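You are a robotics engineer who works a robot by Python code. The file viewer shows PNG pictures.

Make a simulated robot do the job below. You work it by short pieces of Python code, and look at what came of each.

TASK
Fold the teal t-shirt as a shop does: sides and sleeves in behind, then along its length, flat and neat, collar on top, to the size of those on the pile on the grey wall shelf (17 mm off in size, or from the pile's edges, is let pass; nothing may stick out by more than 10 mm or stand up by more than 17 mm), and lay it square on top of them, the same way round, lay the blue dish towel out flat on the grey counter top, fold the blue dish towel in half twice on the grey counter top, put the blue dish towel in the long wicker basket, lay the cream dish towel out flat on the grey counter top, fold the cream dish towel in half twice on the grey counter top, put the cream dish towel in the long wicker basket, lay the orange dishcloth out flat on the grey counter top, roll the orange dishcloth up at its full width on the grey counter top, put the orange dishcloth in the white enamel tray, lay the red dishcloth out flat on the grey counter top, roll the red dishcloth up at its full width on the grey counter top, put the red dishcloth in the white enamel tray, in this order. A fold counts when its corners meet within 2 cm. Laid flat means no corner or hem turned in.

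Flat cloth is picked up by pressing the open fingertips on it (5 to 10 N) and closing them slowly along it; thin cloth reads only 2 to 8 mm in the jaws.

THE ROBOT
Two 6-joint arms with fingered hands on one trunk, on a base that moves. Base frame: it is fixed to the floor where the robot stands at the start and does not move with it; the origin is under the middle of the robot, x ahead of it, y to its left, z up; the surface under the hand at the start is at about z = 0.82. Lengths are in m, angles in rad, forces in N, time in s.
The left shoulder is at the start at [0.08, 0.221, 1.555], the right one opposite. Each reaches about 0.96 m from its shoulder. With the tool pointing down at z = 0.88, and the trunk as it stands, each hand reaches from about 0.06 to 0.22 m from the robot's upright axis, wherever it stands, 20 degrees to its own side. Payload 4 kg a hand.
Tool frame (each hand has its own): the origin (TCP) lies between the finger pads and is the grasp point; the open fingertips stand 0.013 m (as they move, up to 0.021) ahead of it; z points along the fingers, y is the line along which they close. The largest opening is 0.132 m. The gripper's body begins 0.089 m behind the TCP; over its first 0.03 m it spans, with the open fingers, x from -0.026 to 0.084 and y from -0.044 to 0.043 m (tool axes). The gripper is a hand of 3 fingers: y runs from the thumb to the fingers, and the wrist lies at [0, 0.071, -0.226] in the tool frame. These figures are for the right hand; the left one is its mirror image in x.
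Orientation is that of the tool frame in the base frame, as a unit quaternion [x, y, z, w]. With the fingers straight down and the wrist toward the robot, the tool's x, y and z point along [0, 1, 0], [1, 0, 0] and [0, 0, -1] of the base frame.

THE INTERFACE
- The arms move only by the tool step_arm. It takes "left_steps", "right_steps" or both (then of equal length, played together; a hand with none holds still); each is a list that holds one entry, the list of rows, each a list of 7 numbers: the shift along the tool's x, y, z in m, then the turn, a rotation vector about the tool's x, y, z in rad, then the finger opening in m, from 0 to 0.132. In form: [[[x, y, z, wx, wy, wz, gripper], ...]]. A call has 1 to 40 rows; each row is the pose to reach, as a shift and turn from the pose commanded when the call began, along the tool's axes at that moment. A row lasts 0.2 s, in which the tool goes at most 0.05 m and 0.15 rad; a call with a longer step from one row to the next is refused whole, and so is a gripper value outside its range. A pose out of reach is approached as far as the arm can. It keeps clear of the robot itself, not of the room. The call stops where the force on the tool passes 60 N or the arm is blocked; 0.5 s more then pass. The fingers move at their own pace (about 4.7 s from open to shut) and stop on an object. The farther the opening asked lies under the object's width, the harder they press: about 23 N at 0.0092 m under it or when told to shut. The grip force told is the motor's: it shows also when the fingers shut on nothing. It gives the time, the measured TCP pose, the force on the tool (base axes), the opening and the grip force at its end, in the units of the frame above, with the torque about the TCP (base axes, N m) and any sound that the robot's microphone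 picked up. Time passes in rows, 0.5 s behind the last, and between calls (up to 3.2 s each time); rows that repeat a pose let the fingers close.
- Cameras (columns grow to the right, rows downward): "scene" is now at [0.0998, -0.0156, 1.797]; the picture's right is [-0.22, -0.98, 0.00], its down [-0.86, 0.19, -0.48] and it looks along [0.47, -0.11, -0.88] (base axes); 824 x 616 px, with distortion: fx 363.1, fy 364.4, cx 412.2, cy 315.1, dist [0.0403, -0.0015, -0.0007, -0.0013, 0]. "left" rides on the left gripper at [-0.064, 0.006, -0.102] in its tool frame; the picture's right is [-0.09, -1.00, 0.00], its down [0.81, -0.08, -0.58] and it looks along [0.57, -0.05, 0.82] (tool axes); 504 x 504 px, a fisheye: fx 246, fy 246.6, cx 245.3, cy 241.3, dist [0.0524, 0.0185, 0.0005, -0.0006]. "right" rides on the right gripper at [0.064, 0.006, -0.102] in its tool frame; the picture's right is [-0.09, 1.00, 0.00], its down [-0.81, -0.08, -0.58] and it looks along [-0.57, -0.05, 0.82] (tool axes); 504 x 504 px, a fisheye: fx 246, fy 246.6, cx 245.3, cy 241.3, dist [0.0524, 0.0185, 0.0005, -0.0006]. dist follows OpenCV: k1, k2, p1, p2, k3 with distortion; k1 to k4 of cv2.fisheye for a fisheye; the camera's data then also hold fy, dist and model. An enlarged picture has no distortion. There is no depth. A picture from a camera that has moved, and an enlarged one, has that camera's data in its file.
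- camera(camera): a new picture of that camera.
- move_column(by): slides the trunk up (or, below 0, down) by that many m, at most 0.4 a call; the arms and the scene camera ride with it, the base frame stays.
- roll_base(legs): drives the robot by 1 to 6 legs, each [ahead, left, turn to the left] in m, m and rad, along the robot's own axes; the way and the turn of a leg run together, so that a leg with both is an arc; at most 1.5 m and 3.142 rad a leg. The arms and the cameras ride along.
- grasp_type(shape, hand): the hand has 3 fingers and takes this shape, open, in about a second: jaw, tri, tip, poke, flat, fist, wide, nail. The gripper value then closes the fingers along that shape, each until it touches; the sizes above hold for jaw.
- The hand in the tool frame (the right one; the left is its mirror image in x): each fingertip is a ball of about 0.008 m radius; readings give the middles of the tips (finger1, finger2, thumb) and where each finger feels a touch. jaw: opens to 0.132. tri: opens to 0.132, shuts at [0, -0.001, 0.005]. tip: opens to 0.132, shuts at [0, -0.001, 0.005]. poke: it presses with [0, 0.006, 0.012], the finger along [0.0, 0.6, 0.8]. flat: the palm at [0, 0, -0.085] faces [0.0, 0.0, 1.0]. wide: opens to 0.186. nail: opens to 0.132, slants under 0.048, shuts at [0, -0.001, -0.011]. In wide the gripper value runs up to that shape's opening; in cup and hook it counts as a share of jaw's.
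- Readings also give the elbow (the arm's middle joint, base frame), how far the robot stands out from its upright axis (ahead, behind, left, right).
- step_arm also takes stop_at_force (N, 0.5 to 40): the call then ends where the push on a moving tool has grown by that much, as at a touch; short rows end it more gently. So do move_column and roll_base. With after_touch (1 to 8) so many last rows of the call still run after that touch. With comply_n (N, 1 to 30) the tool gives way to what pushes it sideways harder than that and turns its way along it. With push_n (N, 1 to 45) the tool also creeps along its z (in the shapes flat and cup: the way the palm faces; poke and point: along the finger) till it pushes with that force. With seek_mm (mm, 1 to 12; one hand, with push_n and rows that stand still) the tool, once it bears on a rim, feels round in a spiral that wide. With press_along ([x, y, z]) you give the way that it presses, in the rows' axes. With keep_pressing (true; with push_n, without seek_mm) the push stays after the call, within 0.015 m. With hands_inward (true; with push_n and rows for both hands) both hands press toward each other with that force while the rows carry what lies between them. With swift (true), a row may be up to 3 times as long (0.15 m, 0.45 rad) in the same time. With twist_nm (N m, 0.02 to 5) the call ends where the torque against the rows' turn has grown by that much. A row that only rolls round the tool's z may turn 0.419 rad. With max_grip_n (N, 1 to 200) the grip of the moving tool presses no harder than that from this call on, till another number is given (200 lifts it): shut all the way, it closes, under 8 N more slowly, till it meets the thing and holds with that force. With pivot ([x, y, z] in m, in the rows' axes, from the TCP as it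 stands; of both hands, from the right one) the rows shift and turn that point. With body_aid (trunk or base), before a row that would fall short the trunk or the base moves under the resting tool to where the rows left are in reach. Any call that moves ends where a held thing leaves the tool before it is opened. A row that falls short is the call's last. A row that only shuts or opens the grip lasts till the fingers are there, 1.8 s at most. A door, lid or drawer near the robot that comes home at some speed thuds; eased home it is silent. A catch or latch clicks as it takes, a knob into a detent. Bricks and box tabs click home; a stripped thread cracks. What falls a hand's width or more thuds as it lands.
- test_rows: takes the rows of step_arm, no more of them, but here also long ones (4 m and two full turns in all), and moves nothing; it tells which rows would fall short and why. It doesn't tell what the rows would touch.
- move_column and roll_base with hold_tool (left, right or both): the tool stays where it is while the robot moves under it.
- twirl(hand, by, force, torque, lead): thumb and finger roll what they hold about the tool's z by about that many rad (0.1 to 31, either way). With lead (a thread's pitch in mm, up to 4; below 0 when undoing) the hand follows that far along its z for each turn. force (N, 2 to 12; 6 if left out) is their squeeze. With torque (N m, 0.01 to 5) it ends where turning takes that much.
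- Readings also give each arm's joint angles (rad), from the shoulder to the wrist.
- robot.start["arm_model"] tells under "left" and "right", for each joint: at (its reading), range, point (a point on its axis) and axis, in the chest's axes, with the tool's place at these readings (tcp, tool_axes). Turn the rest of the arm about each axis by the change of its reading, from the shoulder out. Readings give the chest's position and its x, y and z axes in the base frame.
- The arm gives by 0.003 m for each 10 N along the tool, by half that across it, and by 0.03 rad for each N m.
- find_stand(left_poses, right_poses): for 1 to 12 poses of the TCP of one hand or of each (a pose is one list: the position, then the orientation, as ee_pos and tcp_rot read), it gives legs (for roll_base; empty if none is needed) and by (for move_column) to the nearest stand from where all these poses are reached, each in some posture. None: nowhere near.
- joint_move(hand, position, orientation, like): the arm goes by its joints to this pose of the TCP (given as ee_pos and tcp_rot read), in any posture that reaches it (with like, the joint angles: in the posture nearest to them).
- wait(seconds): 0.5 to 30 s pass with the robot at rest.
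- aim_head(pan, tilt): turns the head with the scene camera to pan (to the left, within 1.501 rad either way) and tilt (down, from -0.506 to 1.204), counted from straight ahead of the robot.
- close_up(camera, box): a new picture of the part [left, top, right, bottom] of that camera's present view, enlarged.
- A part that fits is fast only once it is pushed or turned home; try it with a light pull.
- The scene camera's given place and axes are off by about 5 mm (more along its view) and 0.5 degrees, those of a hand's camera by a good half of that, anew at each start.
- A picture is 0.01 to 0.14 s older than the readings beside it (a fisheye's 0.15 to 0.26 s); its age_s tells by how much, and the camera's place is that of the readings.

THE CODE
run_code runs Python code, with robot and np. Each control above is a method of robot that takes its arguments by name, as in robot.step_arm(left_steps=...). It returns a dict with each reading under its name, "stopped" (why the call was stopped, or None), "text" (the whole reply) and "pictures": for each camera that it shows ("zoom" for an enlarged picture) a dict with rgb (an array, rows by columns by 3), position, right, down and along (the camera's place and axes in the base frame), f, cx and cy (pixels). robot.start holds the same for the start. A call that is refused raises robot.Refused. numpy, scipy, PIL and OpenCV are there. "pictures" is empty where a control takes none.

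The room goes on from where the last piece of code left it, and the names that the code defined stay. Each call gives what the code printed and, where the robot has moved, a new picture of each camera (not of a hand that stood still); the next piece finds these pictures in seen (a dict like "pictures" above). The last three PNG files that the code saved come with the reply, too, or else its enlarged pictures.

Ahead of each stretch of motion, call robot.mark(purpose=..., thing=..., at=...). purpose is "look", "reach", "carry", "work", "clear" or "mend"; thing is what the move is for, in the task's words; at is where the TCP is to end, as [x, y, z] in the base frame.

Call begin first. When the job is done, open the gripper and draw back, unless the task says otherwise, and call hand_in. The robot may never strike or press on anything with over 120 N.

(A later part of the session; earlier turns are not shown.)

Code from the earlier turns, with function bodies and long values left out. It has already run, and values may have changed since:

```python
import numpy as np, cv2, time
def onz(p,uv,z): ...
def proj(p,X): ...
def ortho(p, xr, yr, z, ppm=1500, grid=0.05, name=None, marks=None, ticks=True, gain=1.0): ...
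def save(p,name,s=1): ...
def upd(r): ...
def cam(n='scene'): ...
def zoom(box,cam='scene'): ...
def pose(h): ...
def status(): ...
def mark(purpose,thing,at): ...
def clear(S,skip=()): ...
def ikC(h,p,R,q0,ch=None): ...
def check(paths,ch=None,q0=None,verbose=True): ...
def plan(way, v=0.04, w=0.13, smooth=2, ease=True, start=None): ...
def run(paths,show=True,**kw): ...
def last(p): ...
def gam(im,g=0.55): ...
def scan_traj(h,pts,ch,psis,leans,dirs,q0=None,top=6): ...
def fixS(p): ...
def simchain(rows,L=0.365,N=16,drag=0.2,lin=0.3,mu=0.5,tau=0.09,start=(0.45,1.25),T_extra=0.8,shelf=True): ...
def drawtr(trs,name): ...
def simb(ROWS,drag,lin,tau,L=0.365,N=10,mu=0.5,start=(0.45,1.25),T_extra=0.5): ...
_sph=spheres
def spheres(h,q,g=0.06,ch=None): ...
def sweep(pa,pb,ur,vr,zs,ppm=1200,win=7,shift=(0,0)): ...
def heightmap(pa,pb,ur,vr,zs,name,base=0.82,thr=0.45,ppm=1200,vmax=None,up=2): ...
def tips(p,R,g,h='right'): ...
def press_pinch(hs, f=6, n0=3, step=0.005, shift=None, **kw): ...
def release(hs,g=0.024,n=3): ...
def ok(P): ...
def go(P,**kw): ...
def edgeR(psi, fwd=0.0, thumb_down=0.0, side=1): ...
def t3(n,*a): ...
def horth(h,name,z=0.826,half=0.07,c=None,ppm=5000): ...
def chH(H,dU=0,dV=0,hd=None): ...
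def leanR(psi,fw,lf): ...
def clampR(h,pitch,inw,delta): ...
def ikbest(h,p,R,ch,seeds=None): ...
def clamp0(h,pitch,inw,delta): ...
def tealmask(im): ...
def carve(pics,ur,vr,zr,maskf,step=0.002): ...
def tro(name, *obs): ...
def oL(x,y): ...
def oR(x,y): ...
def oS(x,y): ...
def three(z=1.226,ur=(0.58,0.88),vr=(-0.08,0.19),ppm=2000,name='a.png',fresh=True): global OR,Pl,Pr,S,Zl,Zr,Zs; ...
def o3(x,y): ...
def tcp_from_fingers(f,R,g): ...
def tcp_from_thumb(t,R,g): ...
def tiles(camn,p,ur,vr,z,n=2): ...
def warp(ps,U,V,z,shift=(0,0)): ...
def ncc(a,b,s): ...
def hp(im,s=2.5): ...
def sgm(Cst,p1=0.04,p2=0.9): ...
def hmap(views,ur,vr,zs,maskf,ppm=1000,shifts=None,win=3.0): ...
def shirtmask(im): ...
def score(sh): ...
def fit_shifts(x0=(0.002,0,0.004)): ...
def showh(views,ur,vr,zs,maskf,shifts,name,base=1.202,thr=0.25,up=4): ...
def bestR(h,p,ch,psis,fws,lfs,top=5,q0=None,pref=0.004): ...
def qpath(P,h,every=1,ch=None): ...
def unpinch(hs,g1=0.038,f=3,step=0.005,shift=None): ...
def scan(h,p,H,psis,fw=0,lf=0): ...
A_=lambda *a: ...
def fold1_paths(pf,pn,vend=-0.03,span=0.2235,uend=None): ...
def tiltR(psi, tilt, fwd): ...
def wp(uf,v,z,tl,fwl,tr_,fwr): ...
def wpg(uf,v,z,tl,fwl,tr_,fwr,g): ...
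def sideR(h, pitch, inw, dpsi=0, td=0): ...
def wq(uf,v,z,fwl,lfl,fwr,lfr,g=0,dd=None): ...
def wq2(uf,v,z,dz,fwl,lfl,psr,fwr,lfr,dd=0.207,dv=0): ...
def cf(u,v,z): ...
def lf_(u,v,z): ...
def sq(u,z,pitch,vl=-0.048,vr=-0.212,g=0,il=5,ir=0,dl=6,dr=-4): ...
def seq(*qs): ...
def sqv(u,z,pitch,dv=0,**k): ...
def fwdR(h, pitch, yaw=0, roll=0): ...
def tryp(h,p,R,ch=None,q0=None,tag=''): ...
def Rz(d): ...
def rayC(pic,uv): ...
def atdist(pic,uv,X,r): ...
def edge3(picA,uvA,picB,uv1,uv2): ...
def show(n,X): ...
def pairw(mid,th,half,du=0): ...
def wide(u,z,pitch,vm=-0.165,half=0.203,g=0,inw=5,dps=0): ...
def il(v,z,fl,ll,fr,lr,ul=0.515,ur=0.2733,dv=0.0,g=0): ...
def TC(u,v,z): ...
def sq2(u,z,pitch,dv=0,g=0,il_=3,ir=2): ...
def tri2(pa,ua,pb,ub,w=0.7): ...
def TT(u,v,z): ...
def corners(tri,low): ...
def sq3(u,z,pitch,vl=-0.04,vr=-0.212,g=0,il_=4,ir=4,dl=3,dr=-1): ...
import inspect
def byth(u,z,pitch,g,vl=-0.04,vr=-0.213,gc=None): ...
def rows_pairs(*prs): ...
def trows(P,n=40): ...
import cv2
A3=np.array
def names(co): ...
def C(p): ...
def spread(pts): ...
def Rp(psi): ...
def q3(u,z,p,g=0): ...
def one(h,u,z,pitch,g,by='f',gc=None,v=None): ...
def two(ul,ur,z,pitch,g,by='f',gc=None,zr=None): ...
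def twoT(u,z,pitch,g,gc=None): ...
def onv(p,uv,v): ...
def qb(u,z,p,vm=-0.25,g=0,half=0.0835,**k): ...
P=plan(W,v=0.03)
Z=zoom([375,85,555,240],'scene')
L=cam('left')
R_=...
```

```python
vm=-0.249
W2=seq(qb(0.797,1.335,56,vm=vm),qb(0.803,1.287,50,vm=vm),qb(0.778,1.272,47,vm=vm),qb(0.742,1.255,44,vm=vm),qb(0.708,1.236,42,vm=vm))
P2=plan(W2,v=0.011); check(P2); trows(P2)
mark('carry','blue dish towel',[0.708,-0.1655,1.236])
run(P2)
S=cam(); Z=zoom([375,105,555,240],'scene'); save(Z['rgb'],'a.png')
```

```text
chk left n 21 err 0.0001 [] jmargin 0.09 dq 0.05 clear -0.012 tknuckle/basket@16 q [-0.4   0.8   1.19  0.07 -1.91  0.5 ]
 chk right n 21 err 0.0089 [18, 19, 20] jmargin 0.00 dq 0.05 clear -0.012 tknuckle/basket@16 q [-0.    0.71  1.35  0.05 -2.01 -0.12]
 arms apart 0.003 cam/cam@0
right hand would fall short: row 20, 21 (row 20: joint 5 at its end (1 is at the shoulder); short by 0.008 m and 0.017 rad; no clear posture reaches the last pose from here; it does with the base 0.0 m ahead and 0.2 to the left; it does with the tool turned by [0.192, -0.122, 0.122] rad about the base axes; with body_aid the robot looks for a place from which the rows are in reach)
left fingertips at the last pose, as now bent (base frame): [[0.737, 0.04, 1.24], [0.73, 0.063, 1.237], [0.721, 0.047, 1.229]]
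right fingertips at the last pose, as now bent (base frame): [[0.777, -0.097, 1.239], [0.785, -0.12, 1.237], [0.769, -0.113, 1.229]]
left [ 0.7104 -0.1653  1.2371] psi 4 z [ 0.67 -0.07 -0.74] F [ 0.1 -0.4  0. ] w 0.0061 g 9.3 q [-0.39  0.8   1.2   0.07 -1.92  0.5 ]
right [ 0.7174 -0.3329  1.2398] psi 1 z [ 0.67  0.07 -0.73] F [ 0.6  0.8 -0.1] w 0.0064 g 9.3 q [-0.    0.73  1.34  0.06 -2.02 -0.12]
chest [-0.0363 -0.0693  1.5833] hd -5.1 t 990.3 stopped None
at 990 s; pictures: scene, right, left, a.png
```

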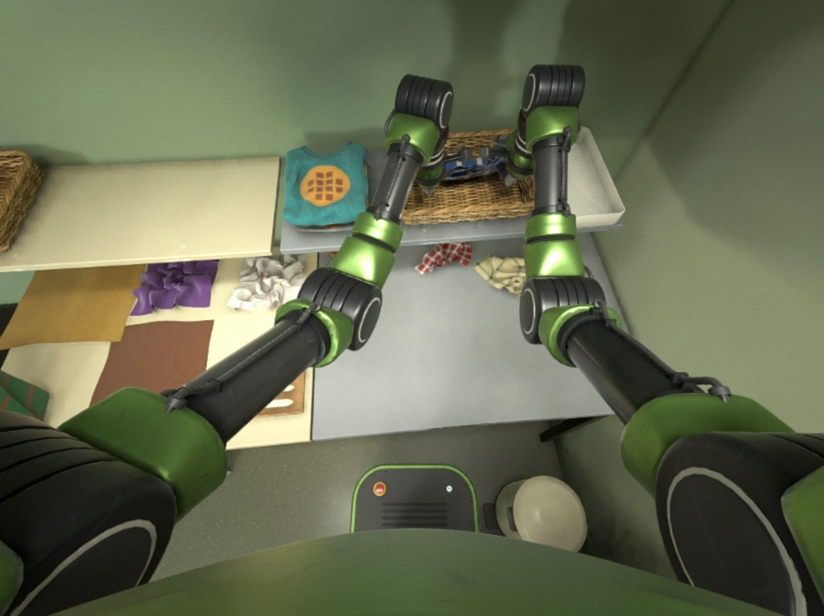

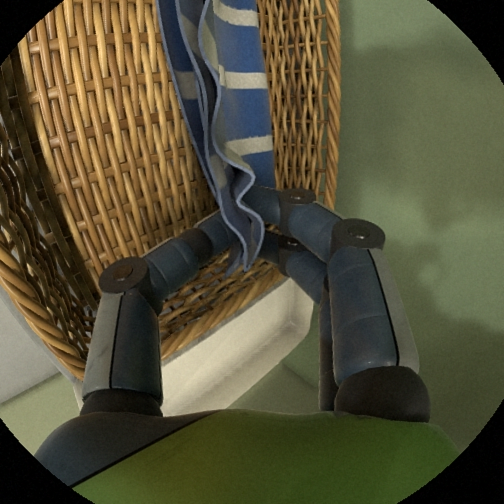

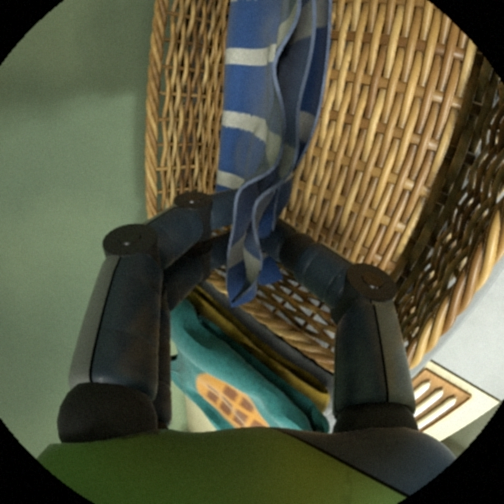

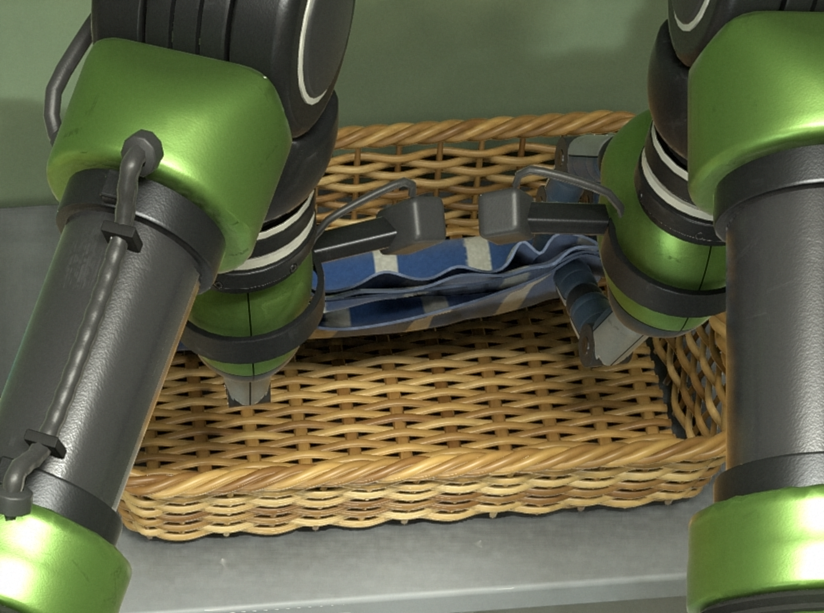

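```python
L=cam('left'); R_=cam('right')
print(tri2(R_,(267,80),Z,(478,238)),tri2(L,(224,57),Z,(385,250)))
for z in [1.185,1.195]: print(onz(R_,(267,80),z),onz(R_,(272,145),z),onz(L,(224,57),z),onz(L,(222,118),z))
for p_ in [44,46,48,50]:
    W=seq(qb(0.705,1.232,p_,vm=vm,g=0.03),qb(0.68,1.262,p_+5,vm=vm,g=0.035),qb(0.65,1.31,p_+16,vm=vm,g=0.035)); PP=plan(W,v=0.01); print(p_); check(PP)
```

```text
(array([ 0.6812, -0.2726,  1.2923]), np.float64(0.0028056757818909882)) (array([ 0.6678, -0.2267,  1.3028]), np.float64(0.0005301984207161796))
[ 0.7962 -0.2585  1.185 ] [ 0.7977 -0.3094  1.185 ] [ 0.7953 -0.2571  1.185 ] [ 0.789  -0.2106  1.185 ]
[ 0.7853 -0.2598  1.195 ] [ 0.7867 -0.307   1.195 ] [ 0.7844 -0.2545  1.195 ] [ 0.7787 -0.2114  1.195 ]
44
 chk left n 14 err 0.0001 [] jmargin 0.06 dq 0.05 clear -0.012 tknuckle/basket@0 q [-0.5   0.58  1.7  -0.13 -1.94  0.51]
 chk right n 14 err 0.0143 [3, 4, 5, 6, 7, 8, 9, 10, 11, 12, 13] jmargin 0.00 dq 0.05 clear -0.012 tknuckle/basket@0 q [ 0.02  0.48  1.88  0.09 -2.01 -0.12]
 arms apart 0.007 cam/cam@3
46
 chk left n 14 err 0.0001 [] jmargin 0.09 dq 0.05 clear -0.012 tknuckle/basket@0 q [-0.51  0.56  1.72 -0.15 -1.91  0.5 ]
 chk right n 14 err 0.0017 [] jmargin 0.00 dq 0.06 clear -0.012 tknuckle/basket@0 q [ 0.02  0.46  1.9   0.09 -1.98 -0.13]
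 arms apart 0.007 cam/cam@7
48
 chk left n 14 err 0.0001 [] jmargin 0.11 dq 0.06 clear -0.012 tknuckle/basket@0 q [-0.52  0.54  1.73 -0.17 -1.87  0.5 ]
 chk right n 14 err 0.0001 [] jmargin 0.01 dq 0.07 clear -0.012 tknuckle/basket@0 q [ 0.02  0.43  1.92  0.09 -1.94 -0.13]
 arms apart 0.007 cam/cam@11
50
 chk left n 14 err 0.0001 [] jmargin 0.11 dq 0.07 clear -0.012 tknuckle/basket@0 q [-0.52  0.52  1.75 -0.19 -1.83  0.5 ]
 chk right n 14 err 0.0001 [] jmargin 0.01 dq 0.08 clear -0.012 tknuckle/basket@0 q [ 0.02  0.41  1.93  0.1  -1.9  -0.13]
 arms apart 0.007 cam/cam@11
at 990 s; pictures: none, as the robot has not moved
```

```python
W=[qb(0.712,1.238,44,vm=vm,g=0.010),qb(0.710,1.238,46,vm=vm,g=0.015),qb(0.708,1.238,47.5,vm=vm,g=0.020),qb(0.706,1.239,48.5,vm=vm,g=0.026),qb(0.705,1.24,49,vm=vm,g=0.031),qb(0.704,1.243,49.5,vm=vm,g=0.036),
   qb(0.702,1.251,50.5,vm=vm,g=0.04),qb(0.698,1.26,52,vm=vm,g=0.044),qb(0.691,1.269,54,vm=vm,g=0.046),qb(0.681,1.279,57,vm=vm,g=0.046),qb(0.669,1.288,60,vm=vm,g=0.046),qb(0.655,1.296,63,vm=vm,g=0.046),qb(0.641,1.304,66,vm=vm,g=0.046),qb(0.632,1.311,68,vm=vm,g=0.046)]
P=rows_pairs(*W); check(P)
for w_ in W:
    p_,R_,g_=w_['right']; k=p_+R_@A3([0,-0.052-0.25*g_,-0.028]); print(np.round(k,3), round(np.hypot(k[0]-0.612,k[2]-1.222)-0.021,3),end=' | ')
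```

```text
chk left n 14 err 0.0001 [] jmargin 0.12 dq 0.08 clear -0.012 tknuckle/basket@0 q [-0.55  0.47  1.81 -0.22 -1.83  0.51]
 chk right n 14 err 0.0001 [] jmargin 0.01 dq 0.08 clear -0.012 tknuckle/basket@0 q [ 0.03  0.35  2.01  0.1  -1.88 -0.13]
 arms apart 0.007 cam/cam@6
[ 0.653 -0.335  1.22 ] 0.02 | [ 0.651 -0.335  1.217] 0.019 | [ 0.649 -0.335  1.215] 0.017 | [ 0.646 -0.335  1.214] 0.014 | [ 0.645 -0.335  1.213] 0.013 | [ 0.643 -0.336  1.215] 0.011 | [ 0.641 -0.336  1.221] 0.008 | [ 0.637 -0.336  1.228] 0.005 | [ 0.631 -0.336  1.234] 0.002 | [ 0.623 -0.336  1.241] 0.001 | [ 0.613 -0.336  1.247] 0.004 | [ 0.601 -0.336  1.252] 0.011 | [ 0.59  -0.336  1.257] 0.021 | [ 0.582 -0.336  1.263] 0.029 |
at 990 s; pictures: none, as the robot has not moved
```

```python
W=W[:6]+[qb(0.704,1.252,50.5,vm=vm,g=0.04),qb(0.702,1.263,52,vm=vm,g=0.043),qb(0.697,1.275,54,vm=vm,g=0.044),qb(0.688,1.287,57,vm=vm,g=0.044),qb(0.675,1.297,60,vm=vm,g=0.044),qb(0.659,1.305,64,vm=vm,g=0.044),qb(0.642,1.312,67,vm=vm,g=0.044),qb(0.63,1.318,70,vm=vm,g=0.044)]
P=rows_pairs(*W); check(P)
print([round(np.hypot(*( (w_['right'][0]+w_['right'][1]@A3([0,-0.052-0.25*w_['right'][2],-0.028]))[[0,2]]-A3([0.612,1.222])))-0.021,3) for w_ in W])
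mark('clear','blue dish towel',[0.63,-0.1655,1.318])
run(P)
S=cam(); Z=zoom([375,105,555,240],'scene'); save(Z['rgb'],'a.png')
```

```text
chk left n 14 err 0.0001 [] jmargin 0.12 dq 0.09 clear -0.012 tknuckle/basket@0 q [-0.56  0.46  1.84 -0.24 -1.81  0.51]
 chk right n 14 err 0.0001 [] jmargin 0.01 dq 0.10 clear -0.012 tknuckle/basket@0 q [ 0.03  0.34  2.03  0.11 -1.85 -0.13]
 arms apart 0.007 cam/cam@6
[np.float64(0.02), np.float64(0.019), np.float64(0.017), np.float64(0.014), np.float64(0.013), np.float64(0.011), np.float64(0.01), np.float64(0.01), np.float64(0.01), np.float64(0.012), np.float64(0.014), np.float64(0.018), np.float64(0.026), np.float64(0.034)]
left [ 0.6302 -0.1655  1.3182] psi 9 z [ 0.94 -0.07 -0.33] F [-0.3 -0.3  0.5] w 0.0429 g 0.0 q [-0.56  0.45  1.85 -0.24 -1.8   0.5 ]
right [ 0.63   -0.3322  1.318 ] psi 3 z [ 0.94  0.07 -0.34] F [-0.9  1.8 -0.9] w 0.0432 g 0.1 q [ 0.03  0.34  2.04  0.11 -1.86 -0.13]
chest [-0.0375 -0.0693  1.5833] hd -5.1 t 993.9 stopped None
at 994 s; pictures: scene, right, left, a.png
```

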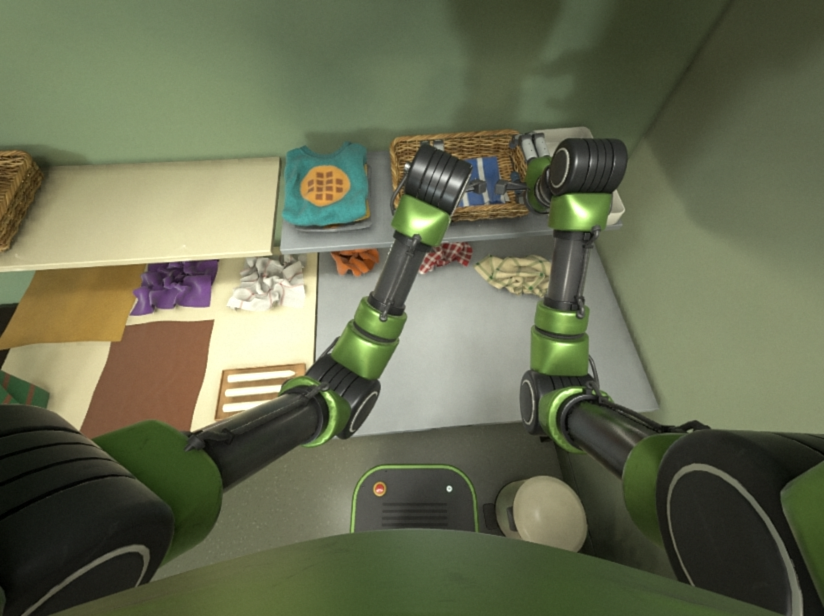

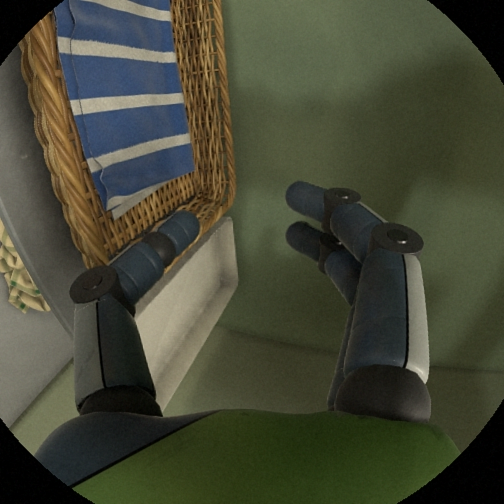

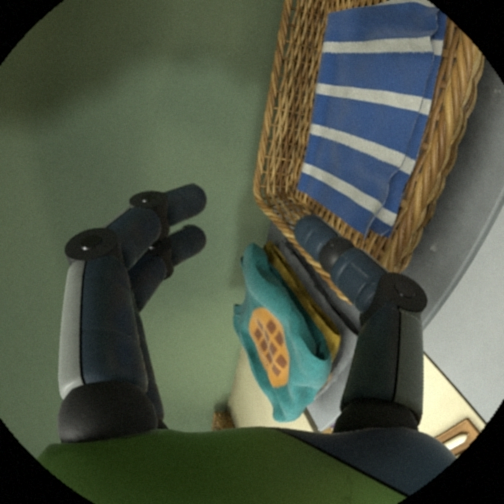

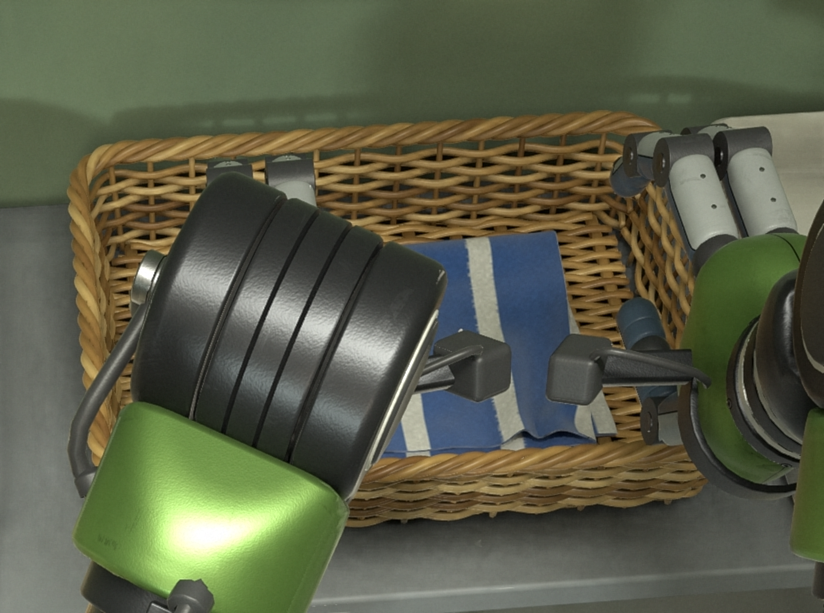

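```python
ZL=zoom([335,170,420,255],'left'); ZR=zoom([45,0,155,110],'right')
save(gam(ZL['rgb']) if False else np.clip((ZL['rgb']/255.)**0.7*255,0,255).astype(np.uint8),'a.png')
L=cam('left'); ortho(L,(0.62,0.84),(-0.38,-0.1),1.19,3000,grid=0.02,name='b.png',gain=1.3)
```

```text
at 994 s; pictures: a.png, b.png
```

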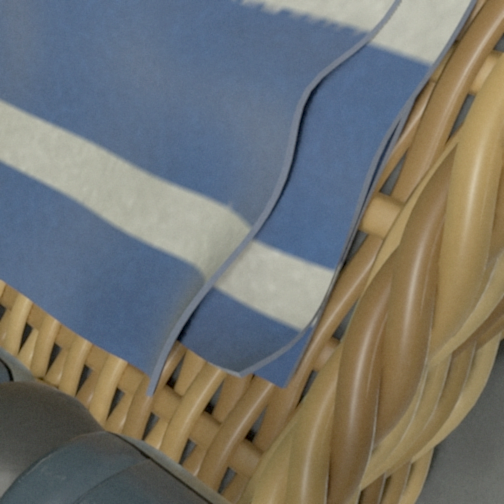

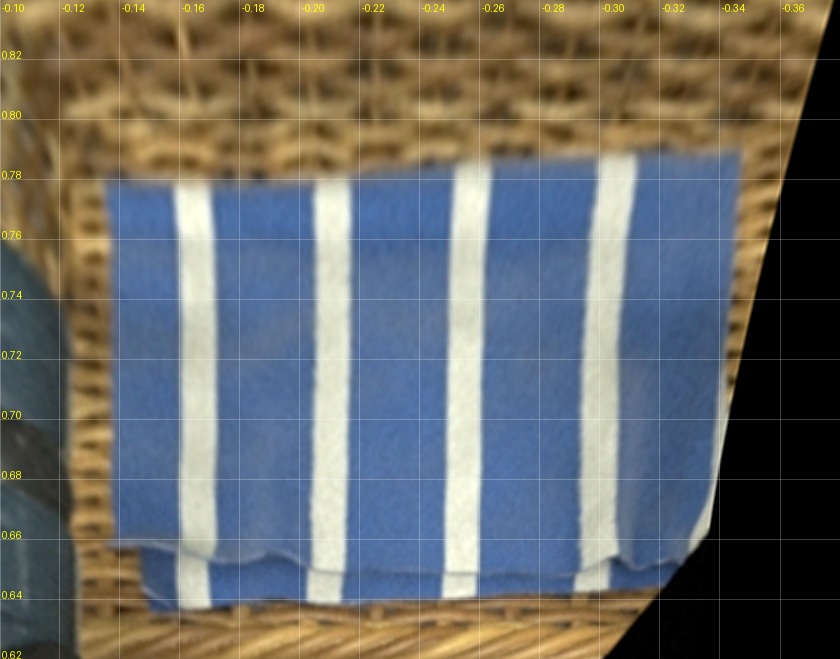

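```python
ZLb=ZL
RLq=pose('left')[1]
Wl=[(A3([0.632,-0.145,1.32]),RLq,0.044),(A3([0.634,-0.125,1.322]),RLq,0.044),(A3([0.636,-0.105,1.324]),RLq,0.044),(A3([0.638,-0.09,1.325]),RLq,0.044)]
Wr=[(A3([0.57,-0.36,1.325]),sideR('right',78,0,0),0.044),(A3([0.50,-0.39,1.28]),sideR('right',80,0,0),0.05),(A3([0.46,-0.41,1.17]),sideR('right',70,0,0),0.05),(A3([0.46,-0.42,1.04]),sideR('right',55,0,0),0.05)]
P=plan({'left':Wl,'right':Wr},v=0.035); check(P); trows(P);
```

```text
chk left n 14 err 0.0001 [] jmargin 0.17 dq 0.02 clear 0.023 tknuckle/basket@0 q [-0.41  0.39  1.97 -0.17 -1.84  0.38]
 chk right n 14 err 0.0000 [] jmargin 0.17 dq 0.10 clear 0.027 tknuckle/basket@0 q [ 0.31 -0.16  1.9   0.1  -1.5  -0.39]
 arms apart 0.014 cam/cam@0
every row is in reach
left fingertips at the last pose, as now bent (base frame): [[0.652, 0.095, 1.352], [0.647, 0.118, 1.35], [0.63, 0.097, 1.294]]
right fingertips at the last pose, as now bent (base frame): [[0.579, -0.251, 1.062], [0.586, -0.274, 1.062], [0.549, -0.273, 1.013]]
at 994 s; pictures: scene
```

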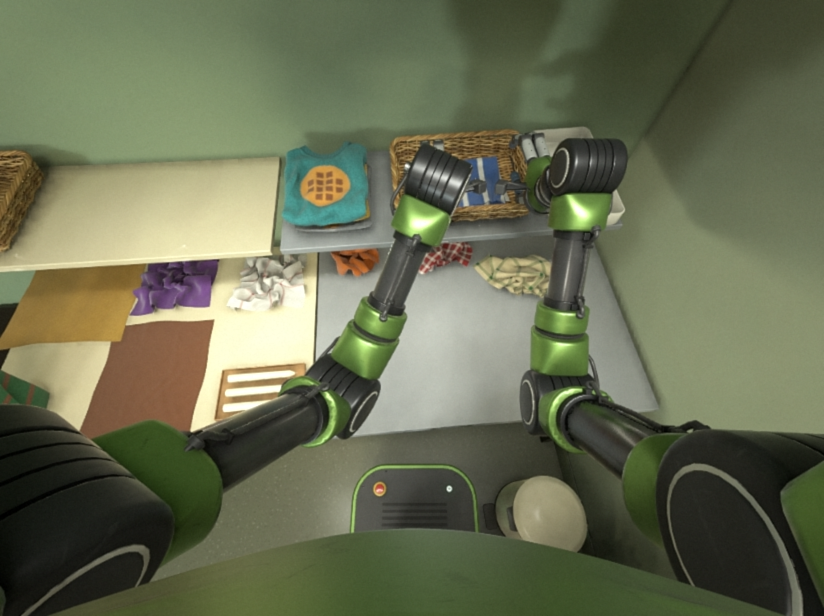

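```python
P=plan({'left':[Wl[-1]]},v=0.02)
mark('look','blue dish towel',[0.638,-0.09,1.325])
go(P)
L=cam('left'); uv=proj(L,A3([0.645,-0.145,1.19])); print(uv)
u0,v0=np.ravel(uv)[:2]
ZL=zoom([u0-42,v0-42,u0+42,v0+42],'left')
save(np.clip((ZL['rgb']/255.)**0.7*255,0,255).astype(np.uint8),'a.png')
```

```text
chk left n 6 err 0.0000 [] jmargin 0.17 dq 0.04 clear 0.023 tknuckle/basket@0 q [-0.41  0.39  1.97 -0.17 -1.84  0.38]
 arms apart 0.011 cam/cam@0
left [ 0.6375 -0.0897  1.3246] psi 9 z [ 0.94 -0.07 -0.34] F [-0.2 -0.6  0.8] w 0.0429 g 0.0 q [-0.41  0.39  1.98 -0.17 -1.85  0.38]
right [ 0.6296 -0.3319  1.3184] psi 3 z [ 0.94  0.07 -0.34] F [-0.8  1.5 -0.9] w 0.0432 g 0.0 q [ 0.03  0.34  2.04  0.11 -1.86 -0.13]
chest [-0.0381 -0.0689  1.5833] hd -5.1 t 995.5 stopped None
[423.8421 152.6426]
at 996 s; pictures: scene, left, a.png
```

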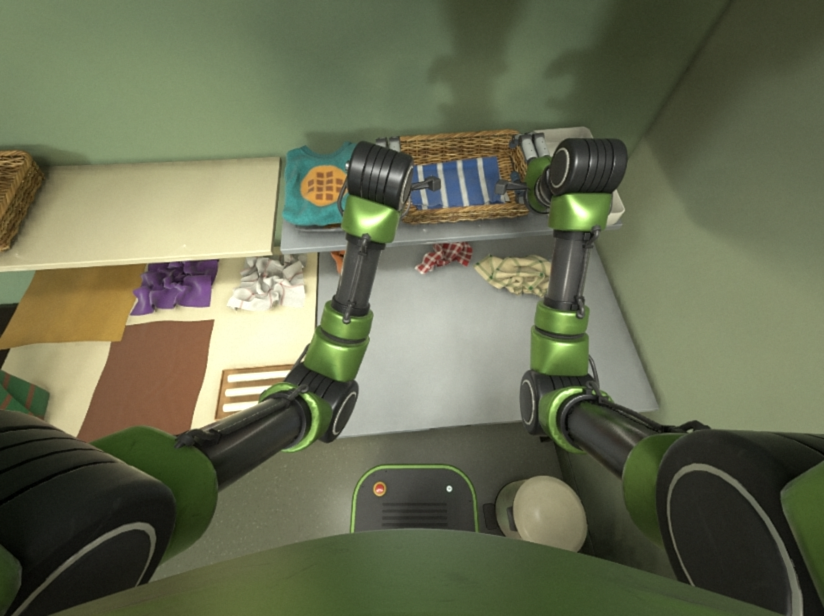

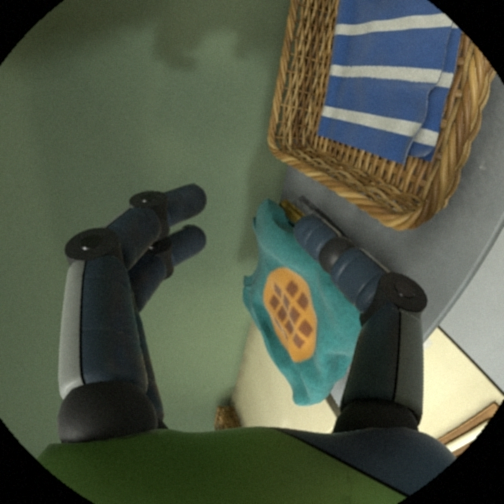

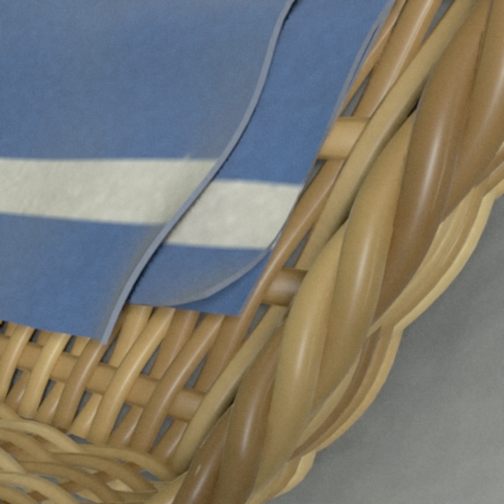

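```python
cC=tri2(ZLb,(150,393),ZL,(104,343)); cB=tri2(ZLb,(242,375),ZL,(178,305)); cN=tri2(ZLb,(287,387),ZL,(240,317))
print(cC,cB,cN)
spread({'C':cC[0],'B':cB[0],'NT':cN[0]})
Z=zoom([395,145,520,225],'scene'); save(Z['rgb'],'a.png')
```

```text
(array([ 0.6657, -0.1296,  1.1786]), np.float64(8.278013756158554e-05)) (array([ 0.6561, -0.1396,  1.1713]), np.float64(0.0037316241846990627)) (array([ 0.6498, -0.1396,  1.1649]), np.float64(8.574774416657335e-05))
C [ 0.6657 -0.1296  1.1786]
B [ 0.6561 -0.1396  1.1713]
NT [ 0.6498 -0.1396  1.1649]
[('C-B', np.float64(13.9), np.float64(15.7)), ('C-NT', np.float64(18.8), np.float64(23.3)), ('B-NT', np.float64(6.3), np.float64(9.0))]
at 996 s; pictures: a.png
```

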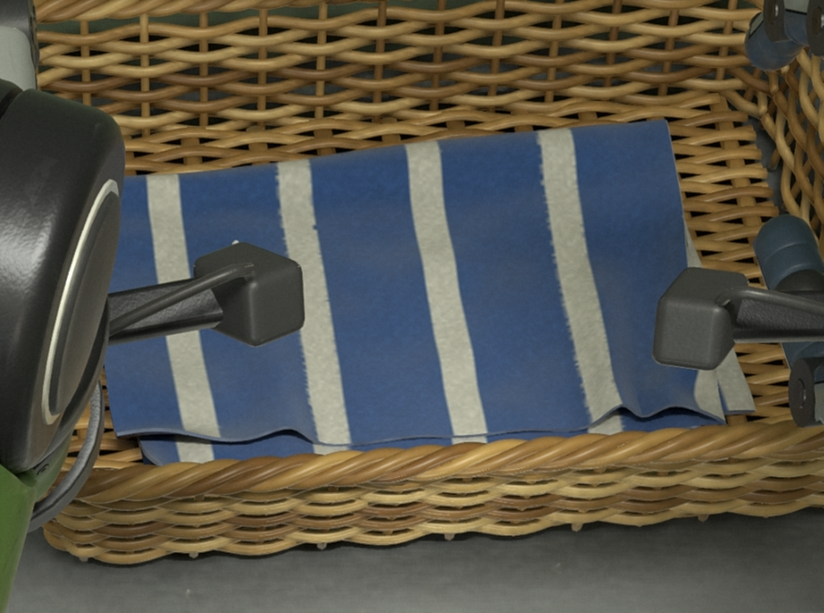

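```python
print(tri2(ZL,(104,343),Z,(117,436)),tri2(ZLb,(150,393),Z,(117,436)))
for z in [1.175,1.18,1.185]: print(z,onz(ZL,(240,317),z),onz(ZLb,(287,387),z), '| C',onz(ZL,(104,343),z+0.013),onz(ZLb,(150,393),z+0.013))
```

```text
(array([ 0.6481, -0.1312,  1.2065]), np.float64(0.003021080269071295)) (array([ 0.6622, -0.1324,  1.1868]), np.float64(0.007029564561220919))
1.175 [ 0.6444 -0.1399  1.175 ] [ 0.6438 -0.1438  1.175 ] | C [ 0.6596 -0.1304  1.188 ] [ 0.6589 -0.1343  1.188 ]
1.18 [ 0.6418 -0.1401  1.18  ] [ 0.6409 -0.1459  1.18  ] | C [ 0.6563 -0.1308  1.193 ] [ 0.6553 -0.1368  1.193 ]
1.185 [ 0.6391 -0.1402  1.185 ] [ 0.6379 -0.148   1.185 ] | C [ 0.653  -0.1312  1.198 ] [ 0.6517 -0.1393  1.198 ]
at 996 s; pictures: none, as the robot has not moved
```

```python
Wl=[(A3([0.57,-0.07,1.33]),sideR('left',78,0,0),0.044),(A3([0.49,-0.04,1.28]),sideR('left',80,0,0),0.046),(A3([0.43,-0.02,1.17]),sideR('left',72,0,0),0.048),(A3([0.41,-0.02,1.05]),fwdR('left',70,20,10),0.048)]
Wr=[(A3([0.57,-0.37,1.325]),sideR('right',78,0,0),0.044),(A3([0.49,-0.42,1.28]),sideR('right',80,0,0),0.05),(A3([0.44,-0.47,1.17]),sideR('right',70,0,0),0.05),(A3([0.43,-0.50,1.03]),Rz(12)@sideR('right',55,0,0),0.05)]
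P=plan({'left':Wl,'right':Wr},v=0.035); 
mark('clear','blue dish towel',[0.43,-0.5,1.03])
go(P)
S=cam(); Z=zoom([465,235,575,315],'scene'); save(Z['rgb'],'a.png')
```

```text
chk left n 21 err 0.0000 [] jmargin 0.17 dq 0.19 clear 0.029 tknuckle/basket@0 q [-0.07 -0.5   1.89  1.23 -0.92  0.16]
 chk right n 21 err 0.0000 [] jmargin 0.17 dq 0.09 clear 0.028 tknuckle/basket@0 q [ 0.63 -0.06  1.77  0.21 -1.55 -0.91]
 arms apart 0.088 cam/cam@0
left [ 0.4093 -0.0202  1.0514] psi 67 z [ 0.88 -0.32 -0.35] F [-0.9 -1.7  0.3] w 0.0461 g 0.1 q [-0.07 -0.51  1.91  1.22 -0.92  0.18]
right [ 0.4299 -0.5012  1.0313] psi 13 z [ 0.8   0.17 -0.58] F [-0.3  0.7 -0.2] w 0.0488 g 0.1 q [ 0.63 -0.06  1.78  0.2  -1.56 -0.92]
chest [-0.0407 -0.0685  1.5833] hd -5.1 t 1000.2 stopped None
at 1000 s; pictures: scene, right, left, a.png
```

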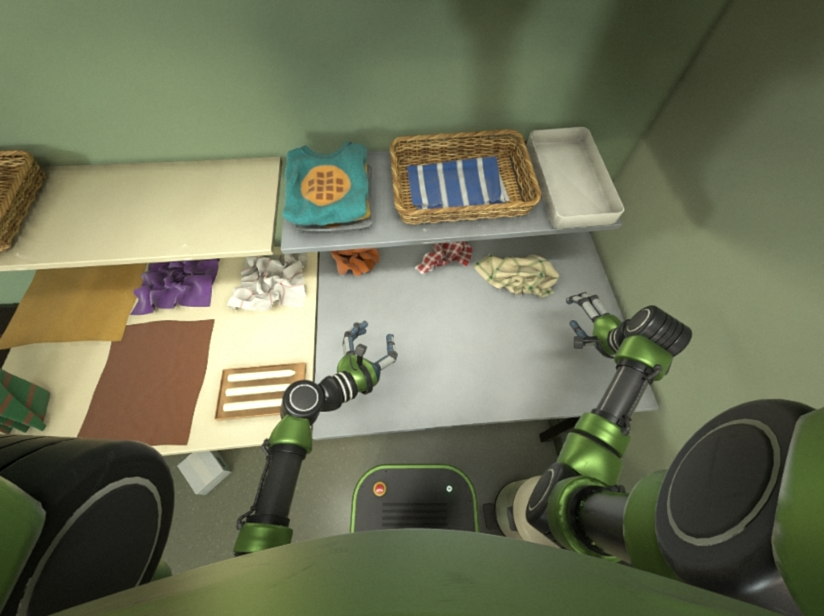

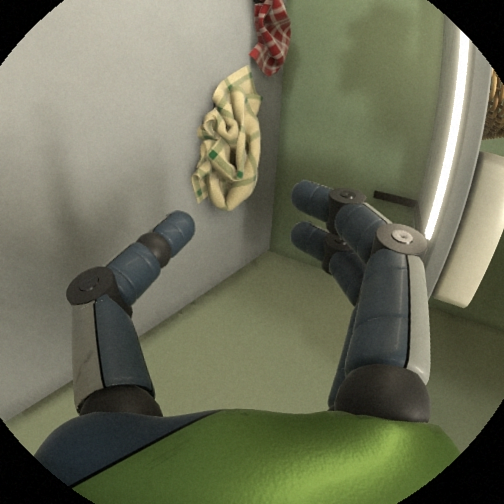

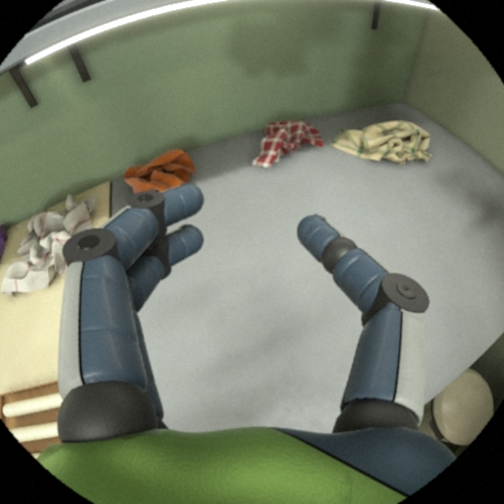

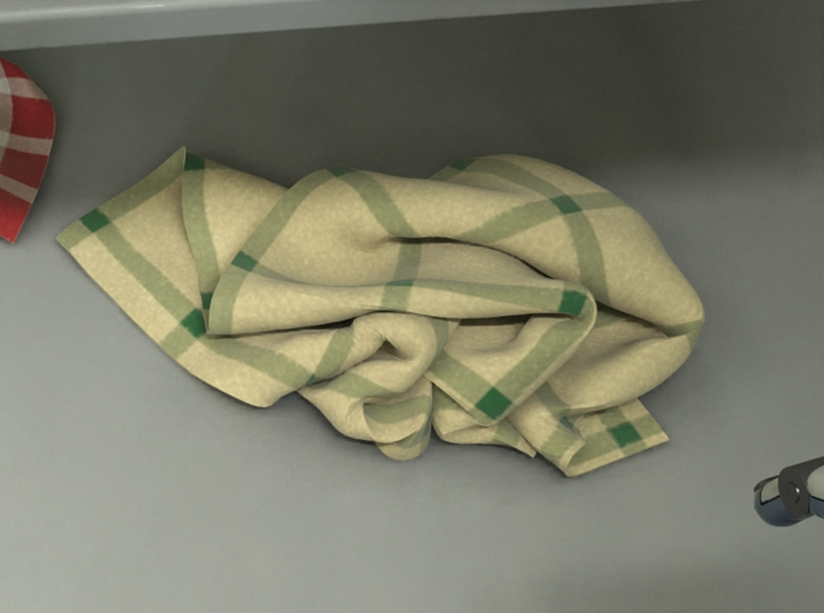

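```python
ZR=zoom([155,60,310,215],'right'); ZL=zoom([328,90,438,200],'left')
save(cv2.resize(np.ascontiguousarray(np.rot90(ZR['rgb'],1)),(1000,1000),interpolation=cv2.INTER_CUBIC),'a.png'); save(cv2.resize(ZL['rgb'],(1000,1000),interpolation=cv2.INTER_CUBIC),'b.png')
Z2=zoom([505,268,565,302],'scene'); save(Z2['rgb'],'c.png')
```

```text
at 1000 s; pictures: a.png, b.png, c.png
```

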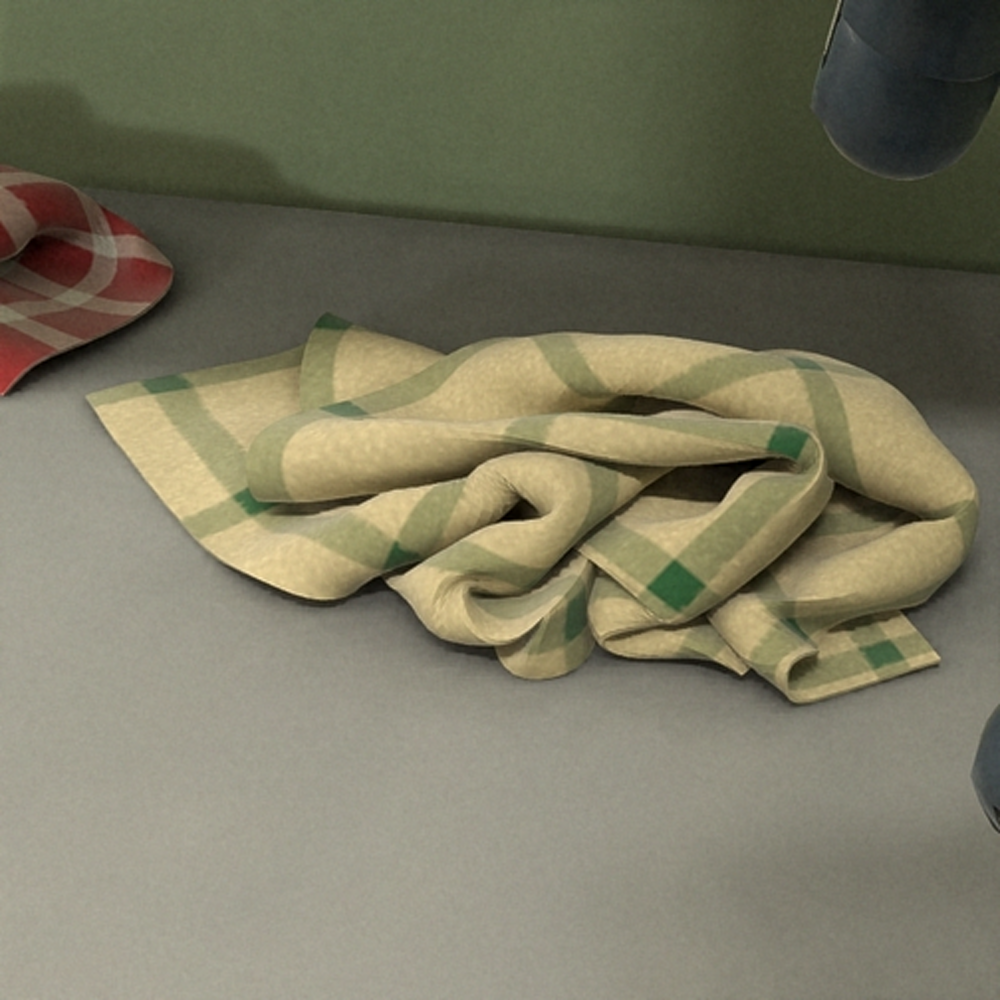

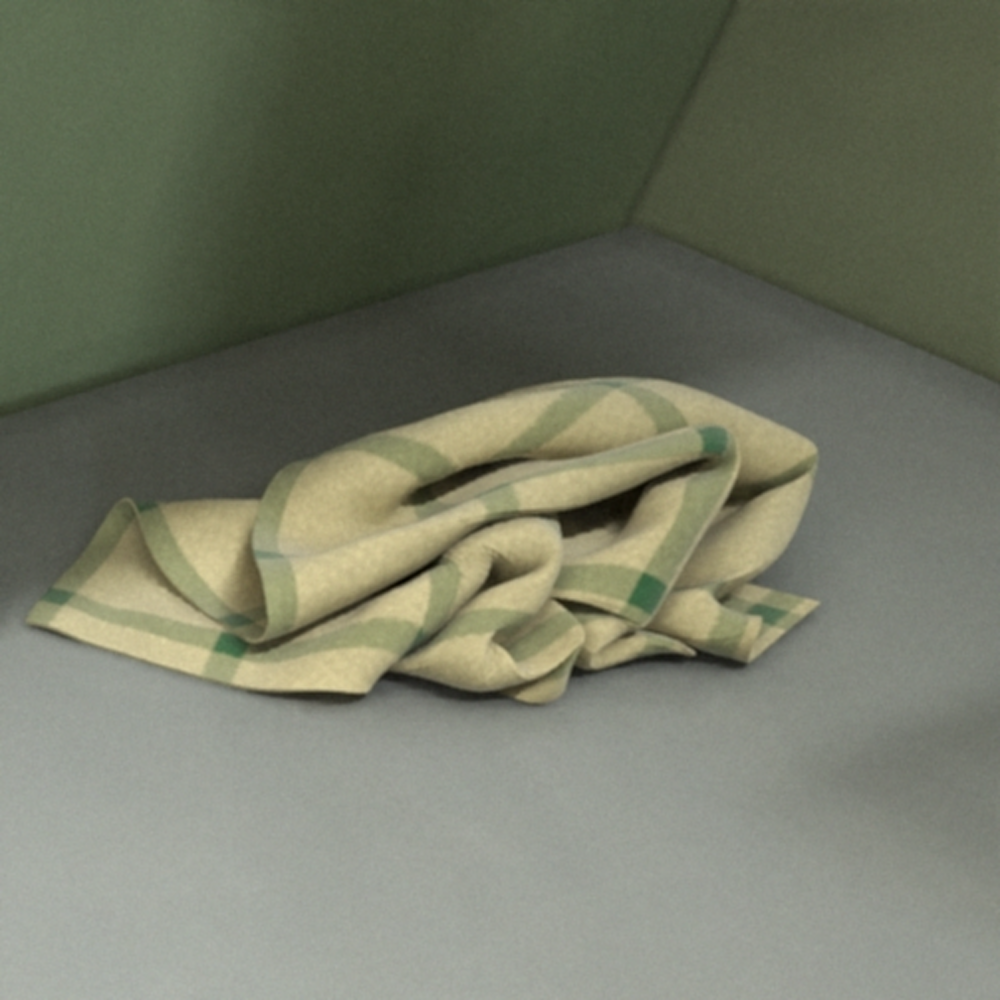

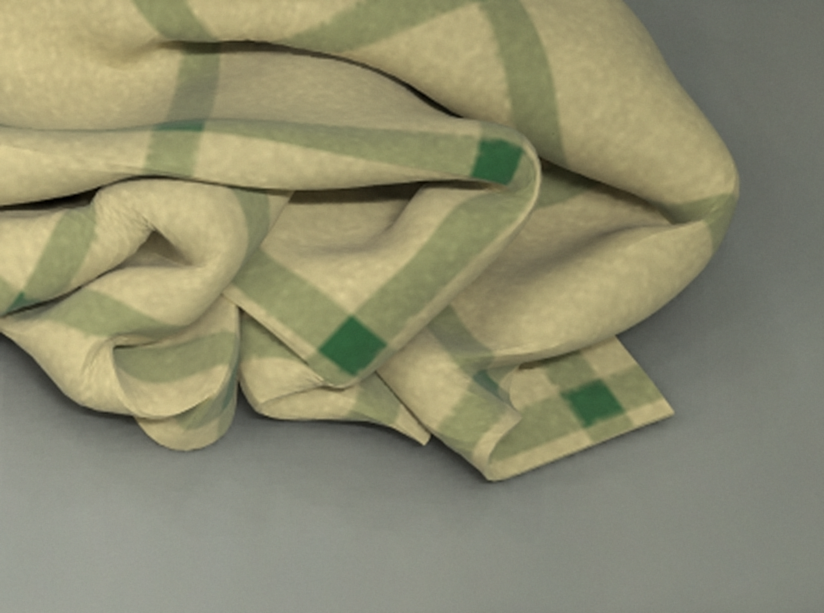

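```python
def rr(x,y,n=1000): # pixel in rotated+resized picture -> ZR pixel
    s=504/n; xr,yr=(x+0.5)*s-0.5,(y+0.5)*s-0.5
    return (503-yr,xr)
def ll(x,y,n=1000): s=504/n; return ((x+0.5)*s-0.5,(y+0.5)*s-0.5)
F={'corner':((677,626),(343,386),(641,629)),'green':((677,584),(353,346),(648,595)),'leftedge':((578,548),(225,292),None),'green2':((789,441),(498,160),(712,439)),'tip4':((745,672),(425,443),(695,655)),'under':((603,641),(262,413),(582,667)),
   'rightcorner':((939,665),(673,412),(820,600)),'curl':((800,702),(495,480),(748,663)),'green3':((883,654),(595,402),(764,614))}
for k,(a,b,c) in F.items():
    print(k,tri2(ZR,rr(*a),Z2,b), tri2(ZR,rr(*a),ZL,ll(*c)) if c else '')
print('left corner',tri2(ZR,rr(86,397),Z,(57,238)))
```

```text
corner (array([ 0.6175, -0.4962,  0.824 ]), np.float64(0.00934345013004563)) (array([ 0.6016, -0.4922,  0.8391]), np.float64(0.005615937537345682))
green (array([ 0.6204, -0.4953,  0.8375]), np.float64(0.009138813042659013)) (array([ 0.6062, -0.4915,  0.8499]), np.float64(0.0047268951186672965))
leftedge (array([ 0.637 , -0.4695,  0.8372]), np.float64(0.009537208745991944)) 
green2 (array([ 0.6507, -0.5267,  0.8663]), np.float64(0.00894524785621162)) (array([ 0.632 , -0.5204,  0.8808]), np.float64(0.007006821903988295))
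tip4 (array([ 0.6054, -0.5149,  0.8162]), np.float64(0.009051676276176018)) (array([ 0.5905, -0.5098,  0.8311]), np.float64(0.004508244348678444))
under (array([ 0.6112, -0.4761,  0.8254]), np.float64(0.008767254517775772)) (array([ 0.6032, -0.4739,  0.8317]), np.float64(0.002750870217572439))
rightcorner (array([ 0.6178, -0.5797,  0.8016]), np.float64(0.01042787702489331)) (array([ 0.5911, -0.565 ,  0.8312]), np.float64(0.00884348207102568))
curl (array([ 0.5968, -0.5302,  0.8117]), np.float64(0.009381695483608623)) (array([ 0.5805, -0.5237,  0.8291]), np.float64(0.005191085727748092))
green3 (array([ 0.6187, -0.5601,  0.807 ]), np.float64(0.009854039013671096)) (array([ 0.5981, -0.5501,  0.8285]), np.float64(0.006233800493666417))
left corner (array([ 0.7329, -0.3331,  0.8165]), np.float64(0.009157870180897518))
at 1000 s; pictures: none, as the robot has not moved
```

```python
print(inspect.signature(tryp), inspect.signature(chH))
for H in [1.583,1.54,1.50]:
    print('H',H)
    for pit in [35,50]:
        tryp('right',A3([0.645,-0.505,0.868]),Rz(-10)@sideR('right',pit,0,0),chH(H))
    tryp('right',A3([0.50,-0.30,1.38]),Rz(25)@sideR('right',95,0,0),chH(H))
    tryp('left',A3([0.50,0.03,1.38]),Rz(-25)@sideR('left',95,0,0),chH(H))
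    tryp('right',A3([0.45,-0.05,1.0]),fwdR('right',76,60,5),chH(H))
    tryp('left',A3([0.45,-0.25,1.0]),fwdR('left',76,66,5),chH(H))
print(np.round(fwdR('right',76,60,5),2),np.round(fwdR('left',76,66,5),2))
```

```text
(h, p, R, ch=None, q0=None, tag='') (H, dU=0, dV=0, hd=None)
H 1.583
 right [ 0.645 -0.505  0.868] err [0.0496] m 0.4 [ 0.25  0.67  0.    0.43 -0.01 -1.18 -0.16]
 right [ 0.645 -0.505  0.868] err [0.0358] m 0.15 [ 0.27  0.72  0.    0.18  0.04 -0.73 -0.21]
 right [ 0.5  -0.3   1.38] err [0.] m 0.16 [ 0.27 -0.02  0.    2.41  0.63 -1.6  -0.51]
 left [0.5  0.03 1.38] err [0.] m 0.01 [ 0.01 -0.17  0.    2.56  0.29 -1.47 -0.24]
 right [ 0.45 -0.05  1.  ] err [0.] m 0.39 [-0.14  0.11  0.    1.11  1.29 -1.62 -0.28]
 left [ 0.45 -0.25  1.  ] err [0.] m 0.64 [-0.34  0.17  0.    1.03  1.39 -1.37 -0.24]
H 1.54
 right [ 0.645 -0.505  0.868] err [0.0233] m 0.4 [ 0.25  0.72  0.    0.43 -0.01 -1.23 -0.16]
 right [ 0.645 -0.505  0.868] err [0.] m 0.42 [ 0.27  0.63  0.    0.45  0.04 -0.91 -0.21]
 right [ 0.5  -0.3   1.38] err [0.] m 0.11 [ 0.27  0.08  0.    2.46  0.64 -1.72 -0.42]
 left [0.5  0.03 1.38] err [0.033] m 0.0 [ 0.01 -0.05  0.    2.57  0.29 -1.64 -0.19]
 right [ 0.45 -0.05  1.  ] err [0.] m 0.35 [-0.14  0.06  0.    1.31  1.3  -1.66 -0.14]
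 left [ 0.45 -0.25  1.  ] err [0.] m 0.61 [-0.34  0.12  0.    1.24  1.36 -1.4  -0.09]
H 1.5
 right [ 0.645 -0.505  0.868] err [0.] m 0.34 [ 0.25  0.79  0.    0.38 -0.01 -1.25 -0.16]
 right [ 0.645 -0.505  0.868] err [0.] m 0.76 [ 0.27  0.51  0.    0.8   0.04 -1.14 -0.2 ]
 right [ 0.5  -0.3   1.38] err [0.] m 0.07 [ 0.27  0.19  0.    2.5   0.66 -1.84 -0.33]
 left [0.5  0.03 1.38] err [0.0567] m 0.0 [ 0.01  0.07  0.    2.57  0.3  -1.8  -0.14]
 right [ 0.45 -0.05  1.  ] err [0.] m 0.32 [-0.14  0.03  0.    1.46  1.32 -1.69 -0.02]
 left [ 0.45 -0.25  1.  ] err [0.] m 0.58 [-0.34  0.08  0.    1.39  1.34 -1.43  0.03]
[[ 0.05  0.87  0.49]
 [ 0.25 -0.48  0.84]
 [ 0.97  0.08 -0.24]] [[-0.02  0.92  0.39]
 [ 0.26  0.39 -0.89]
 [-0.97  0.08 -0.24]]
at 1000 s; pictures: none, as the robot has not moved
```

```python
mark('reach','cream dish towel',[0.575,-0.505,0.925])
upd(robot.move_column(by=-0.058)); status()
Rg=Rz(-5)@sideR('right',48,0,0)
P=plan({'right':[(A3([0.575,-0.505,0.925]),Rg,0.04)]},v=0.025)
go(P)
ZR2=zoom([130,100,330,300],'right')
save(cv2.resize(np.ascontiguousarray(np.rot90(ZR2['rgb'],1)),(1000,1000),interpolation=cv2.INTER_CUBIC),'a.png')
```

```text
left [ 0.4087 -0.0206  0.9933] psi 67 z [ 0.88 -0.32 -0.35] F [-0.9 -1.4  0.4] w 0.0461 g 0.1 q [-0.07 -0.51  1.91  1.22 -0.92  0.18]
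right [ 0.4297 -0.5017  0.9737] psi 13 z [ 0.8   0.17 -0.58] F [ 0.1  0.6 -0.3] w 0.0488 g 0.1 q [ 0.63 -0.06  1.78  0.2  -1.56 -0.92]
chest [-0.0407 -0.0685  1.5258] hd -5.1 t 1001.3 stopped None
 chk right n 9 err 0.0000 [] jmargin 0.46 dq 0.09 clear 0.059 wrist/shelf@8 q [ 0.34  0.28  1.25  0.05 -1.41 -0.34]
 arms apart 0.312 upper/upper@8
left [ 0.4087 -0.0206  0.9923] psi 67 z [ 0.88 -0.32 -0.35] F [-0.5 -1.1 -0.1] w 0.0461 g 0.1 q [-0.07 -0.51  1.9   1.23 -0.92  0.18]
right [ 0.5748 -0.5047  0.9246] psi -5 z [ 0.74 -0.06 -0.67] F [-0.9  0.9 -0.8] w 0.0408 g 0.0 q [ 0.34  0.28  1.27  0.05 -1.42 -0.35]
chest [-0.04   -0.0685  1.526 ] hd -5.1 t 1004.2 stopped None
at 1004 s; pictures: scene, right, left, a.png
```

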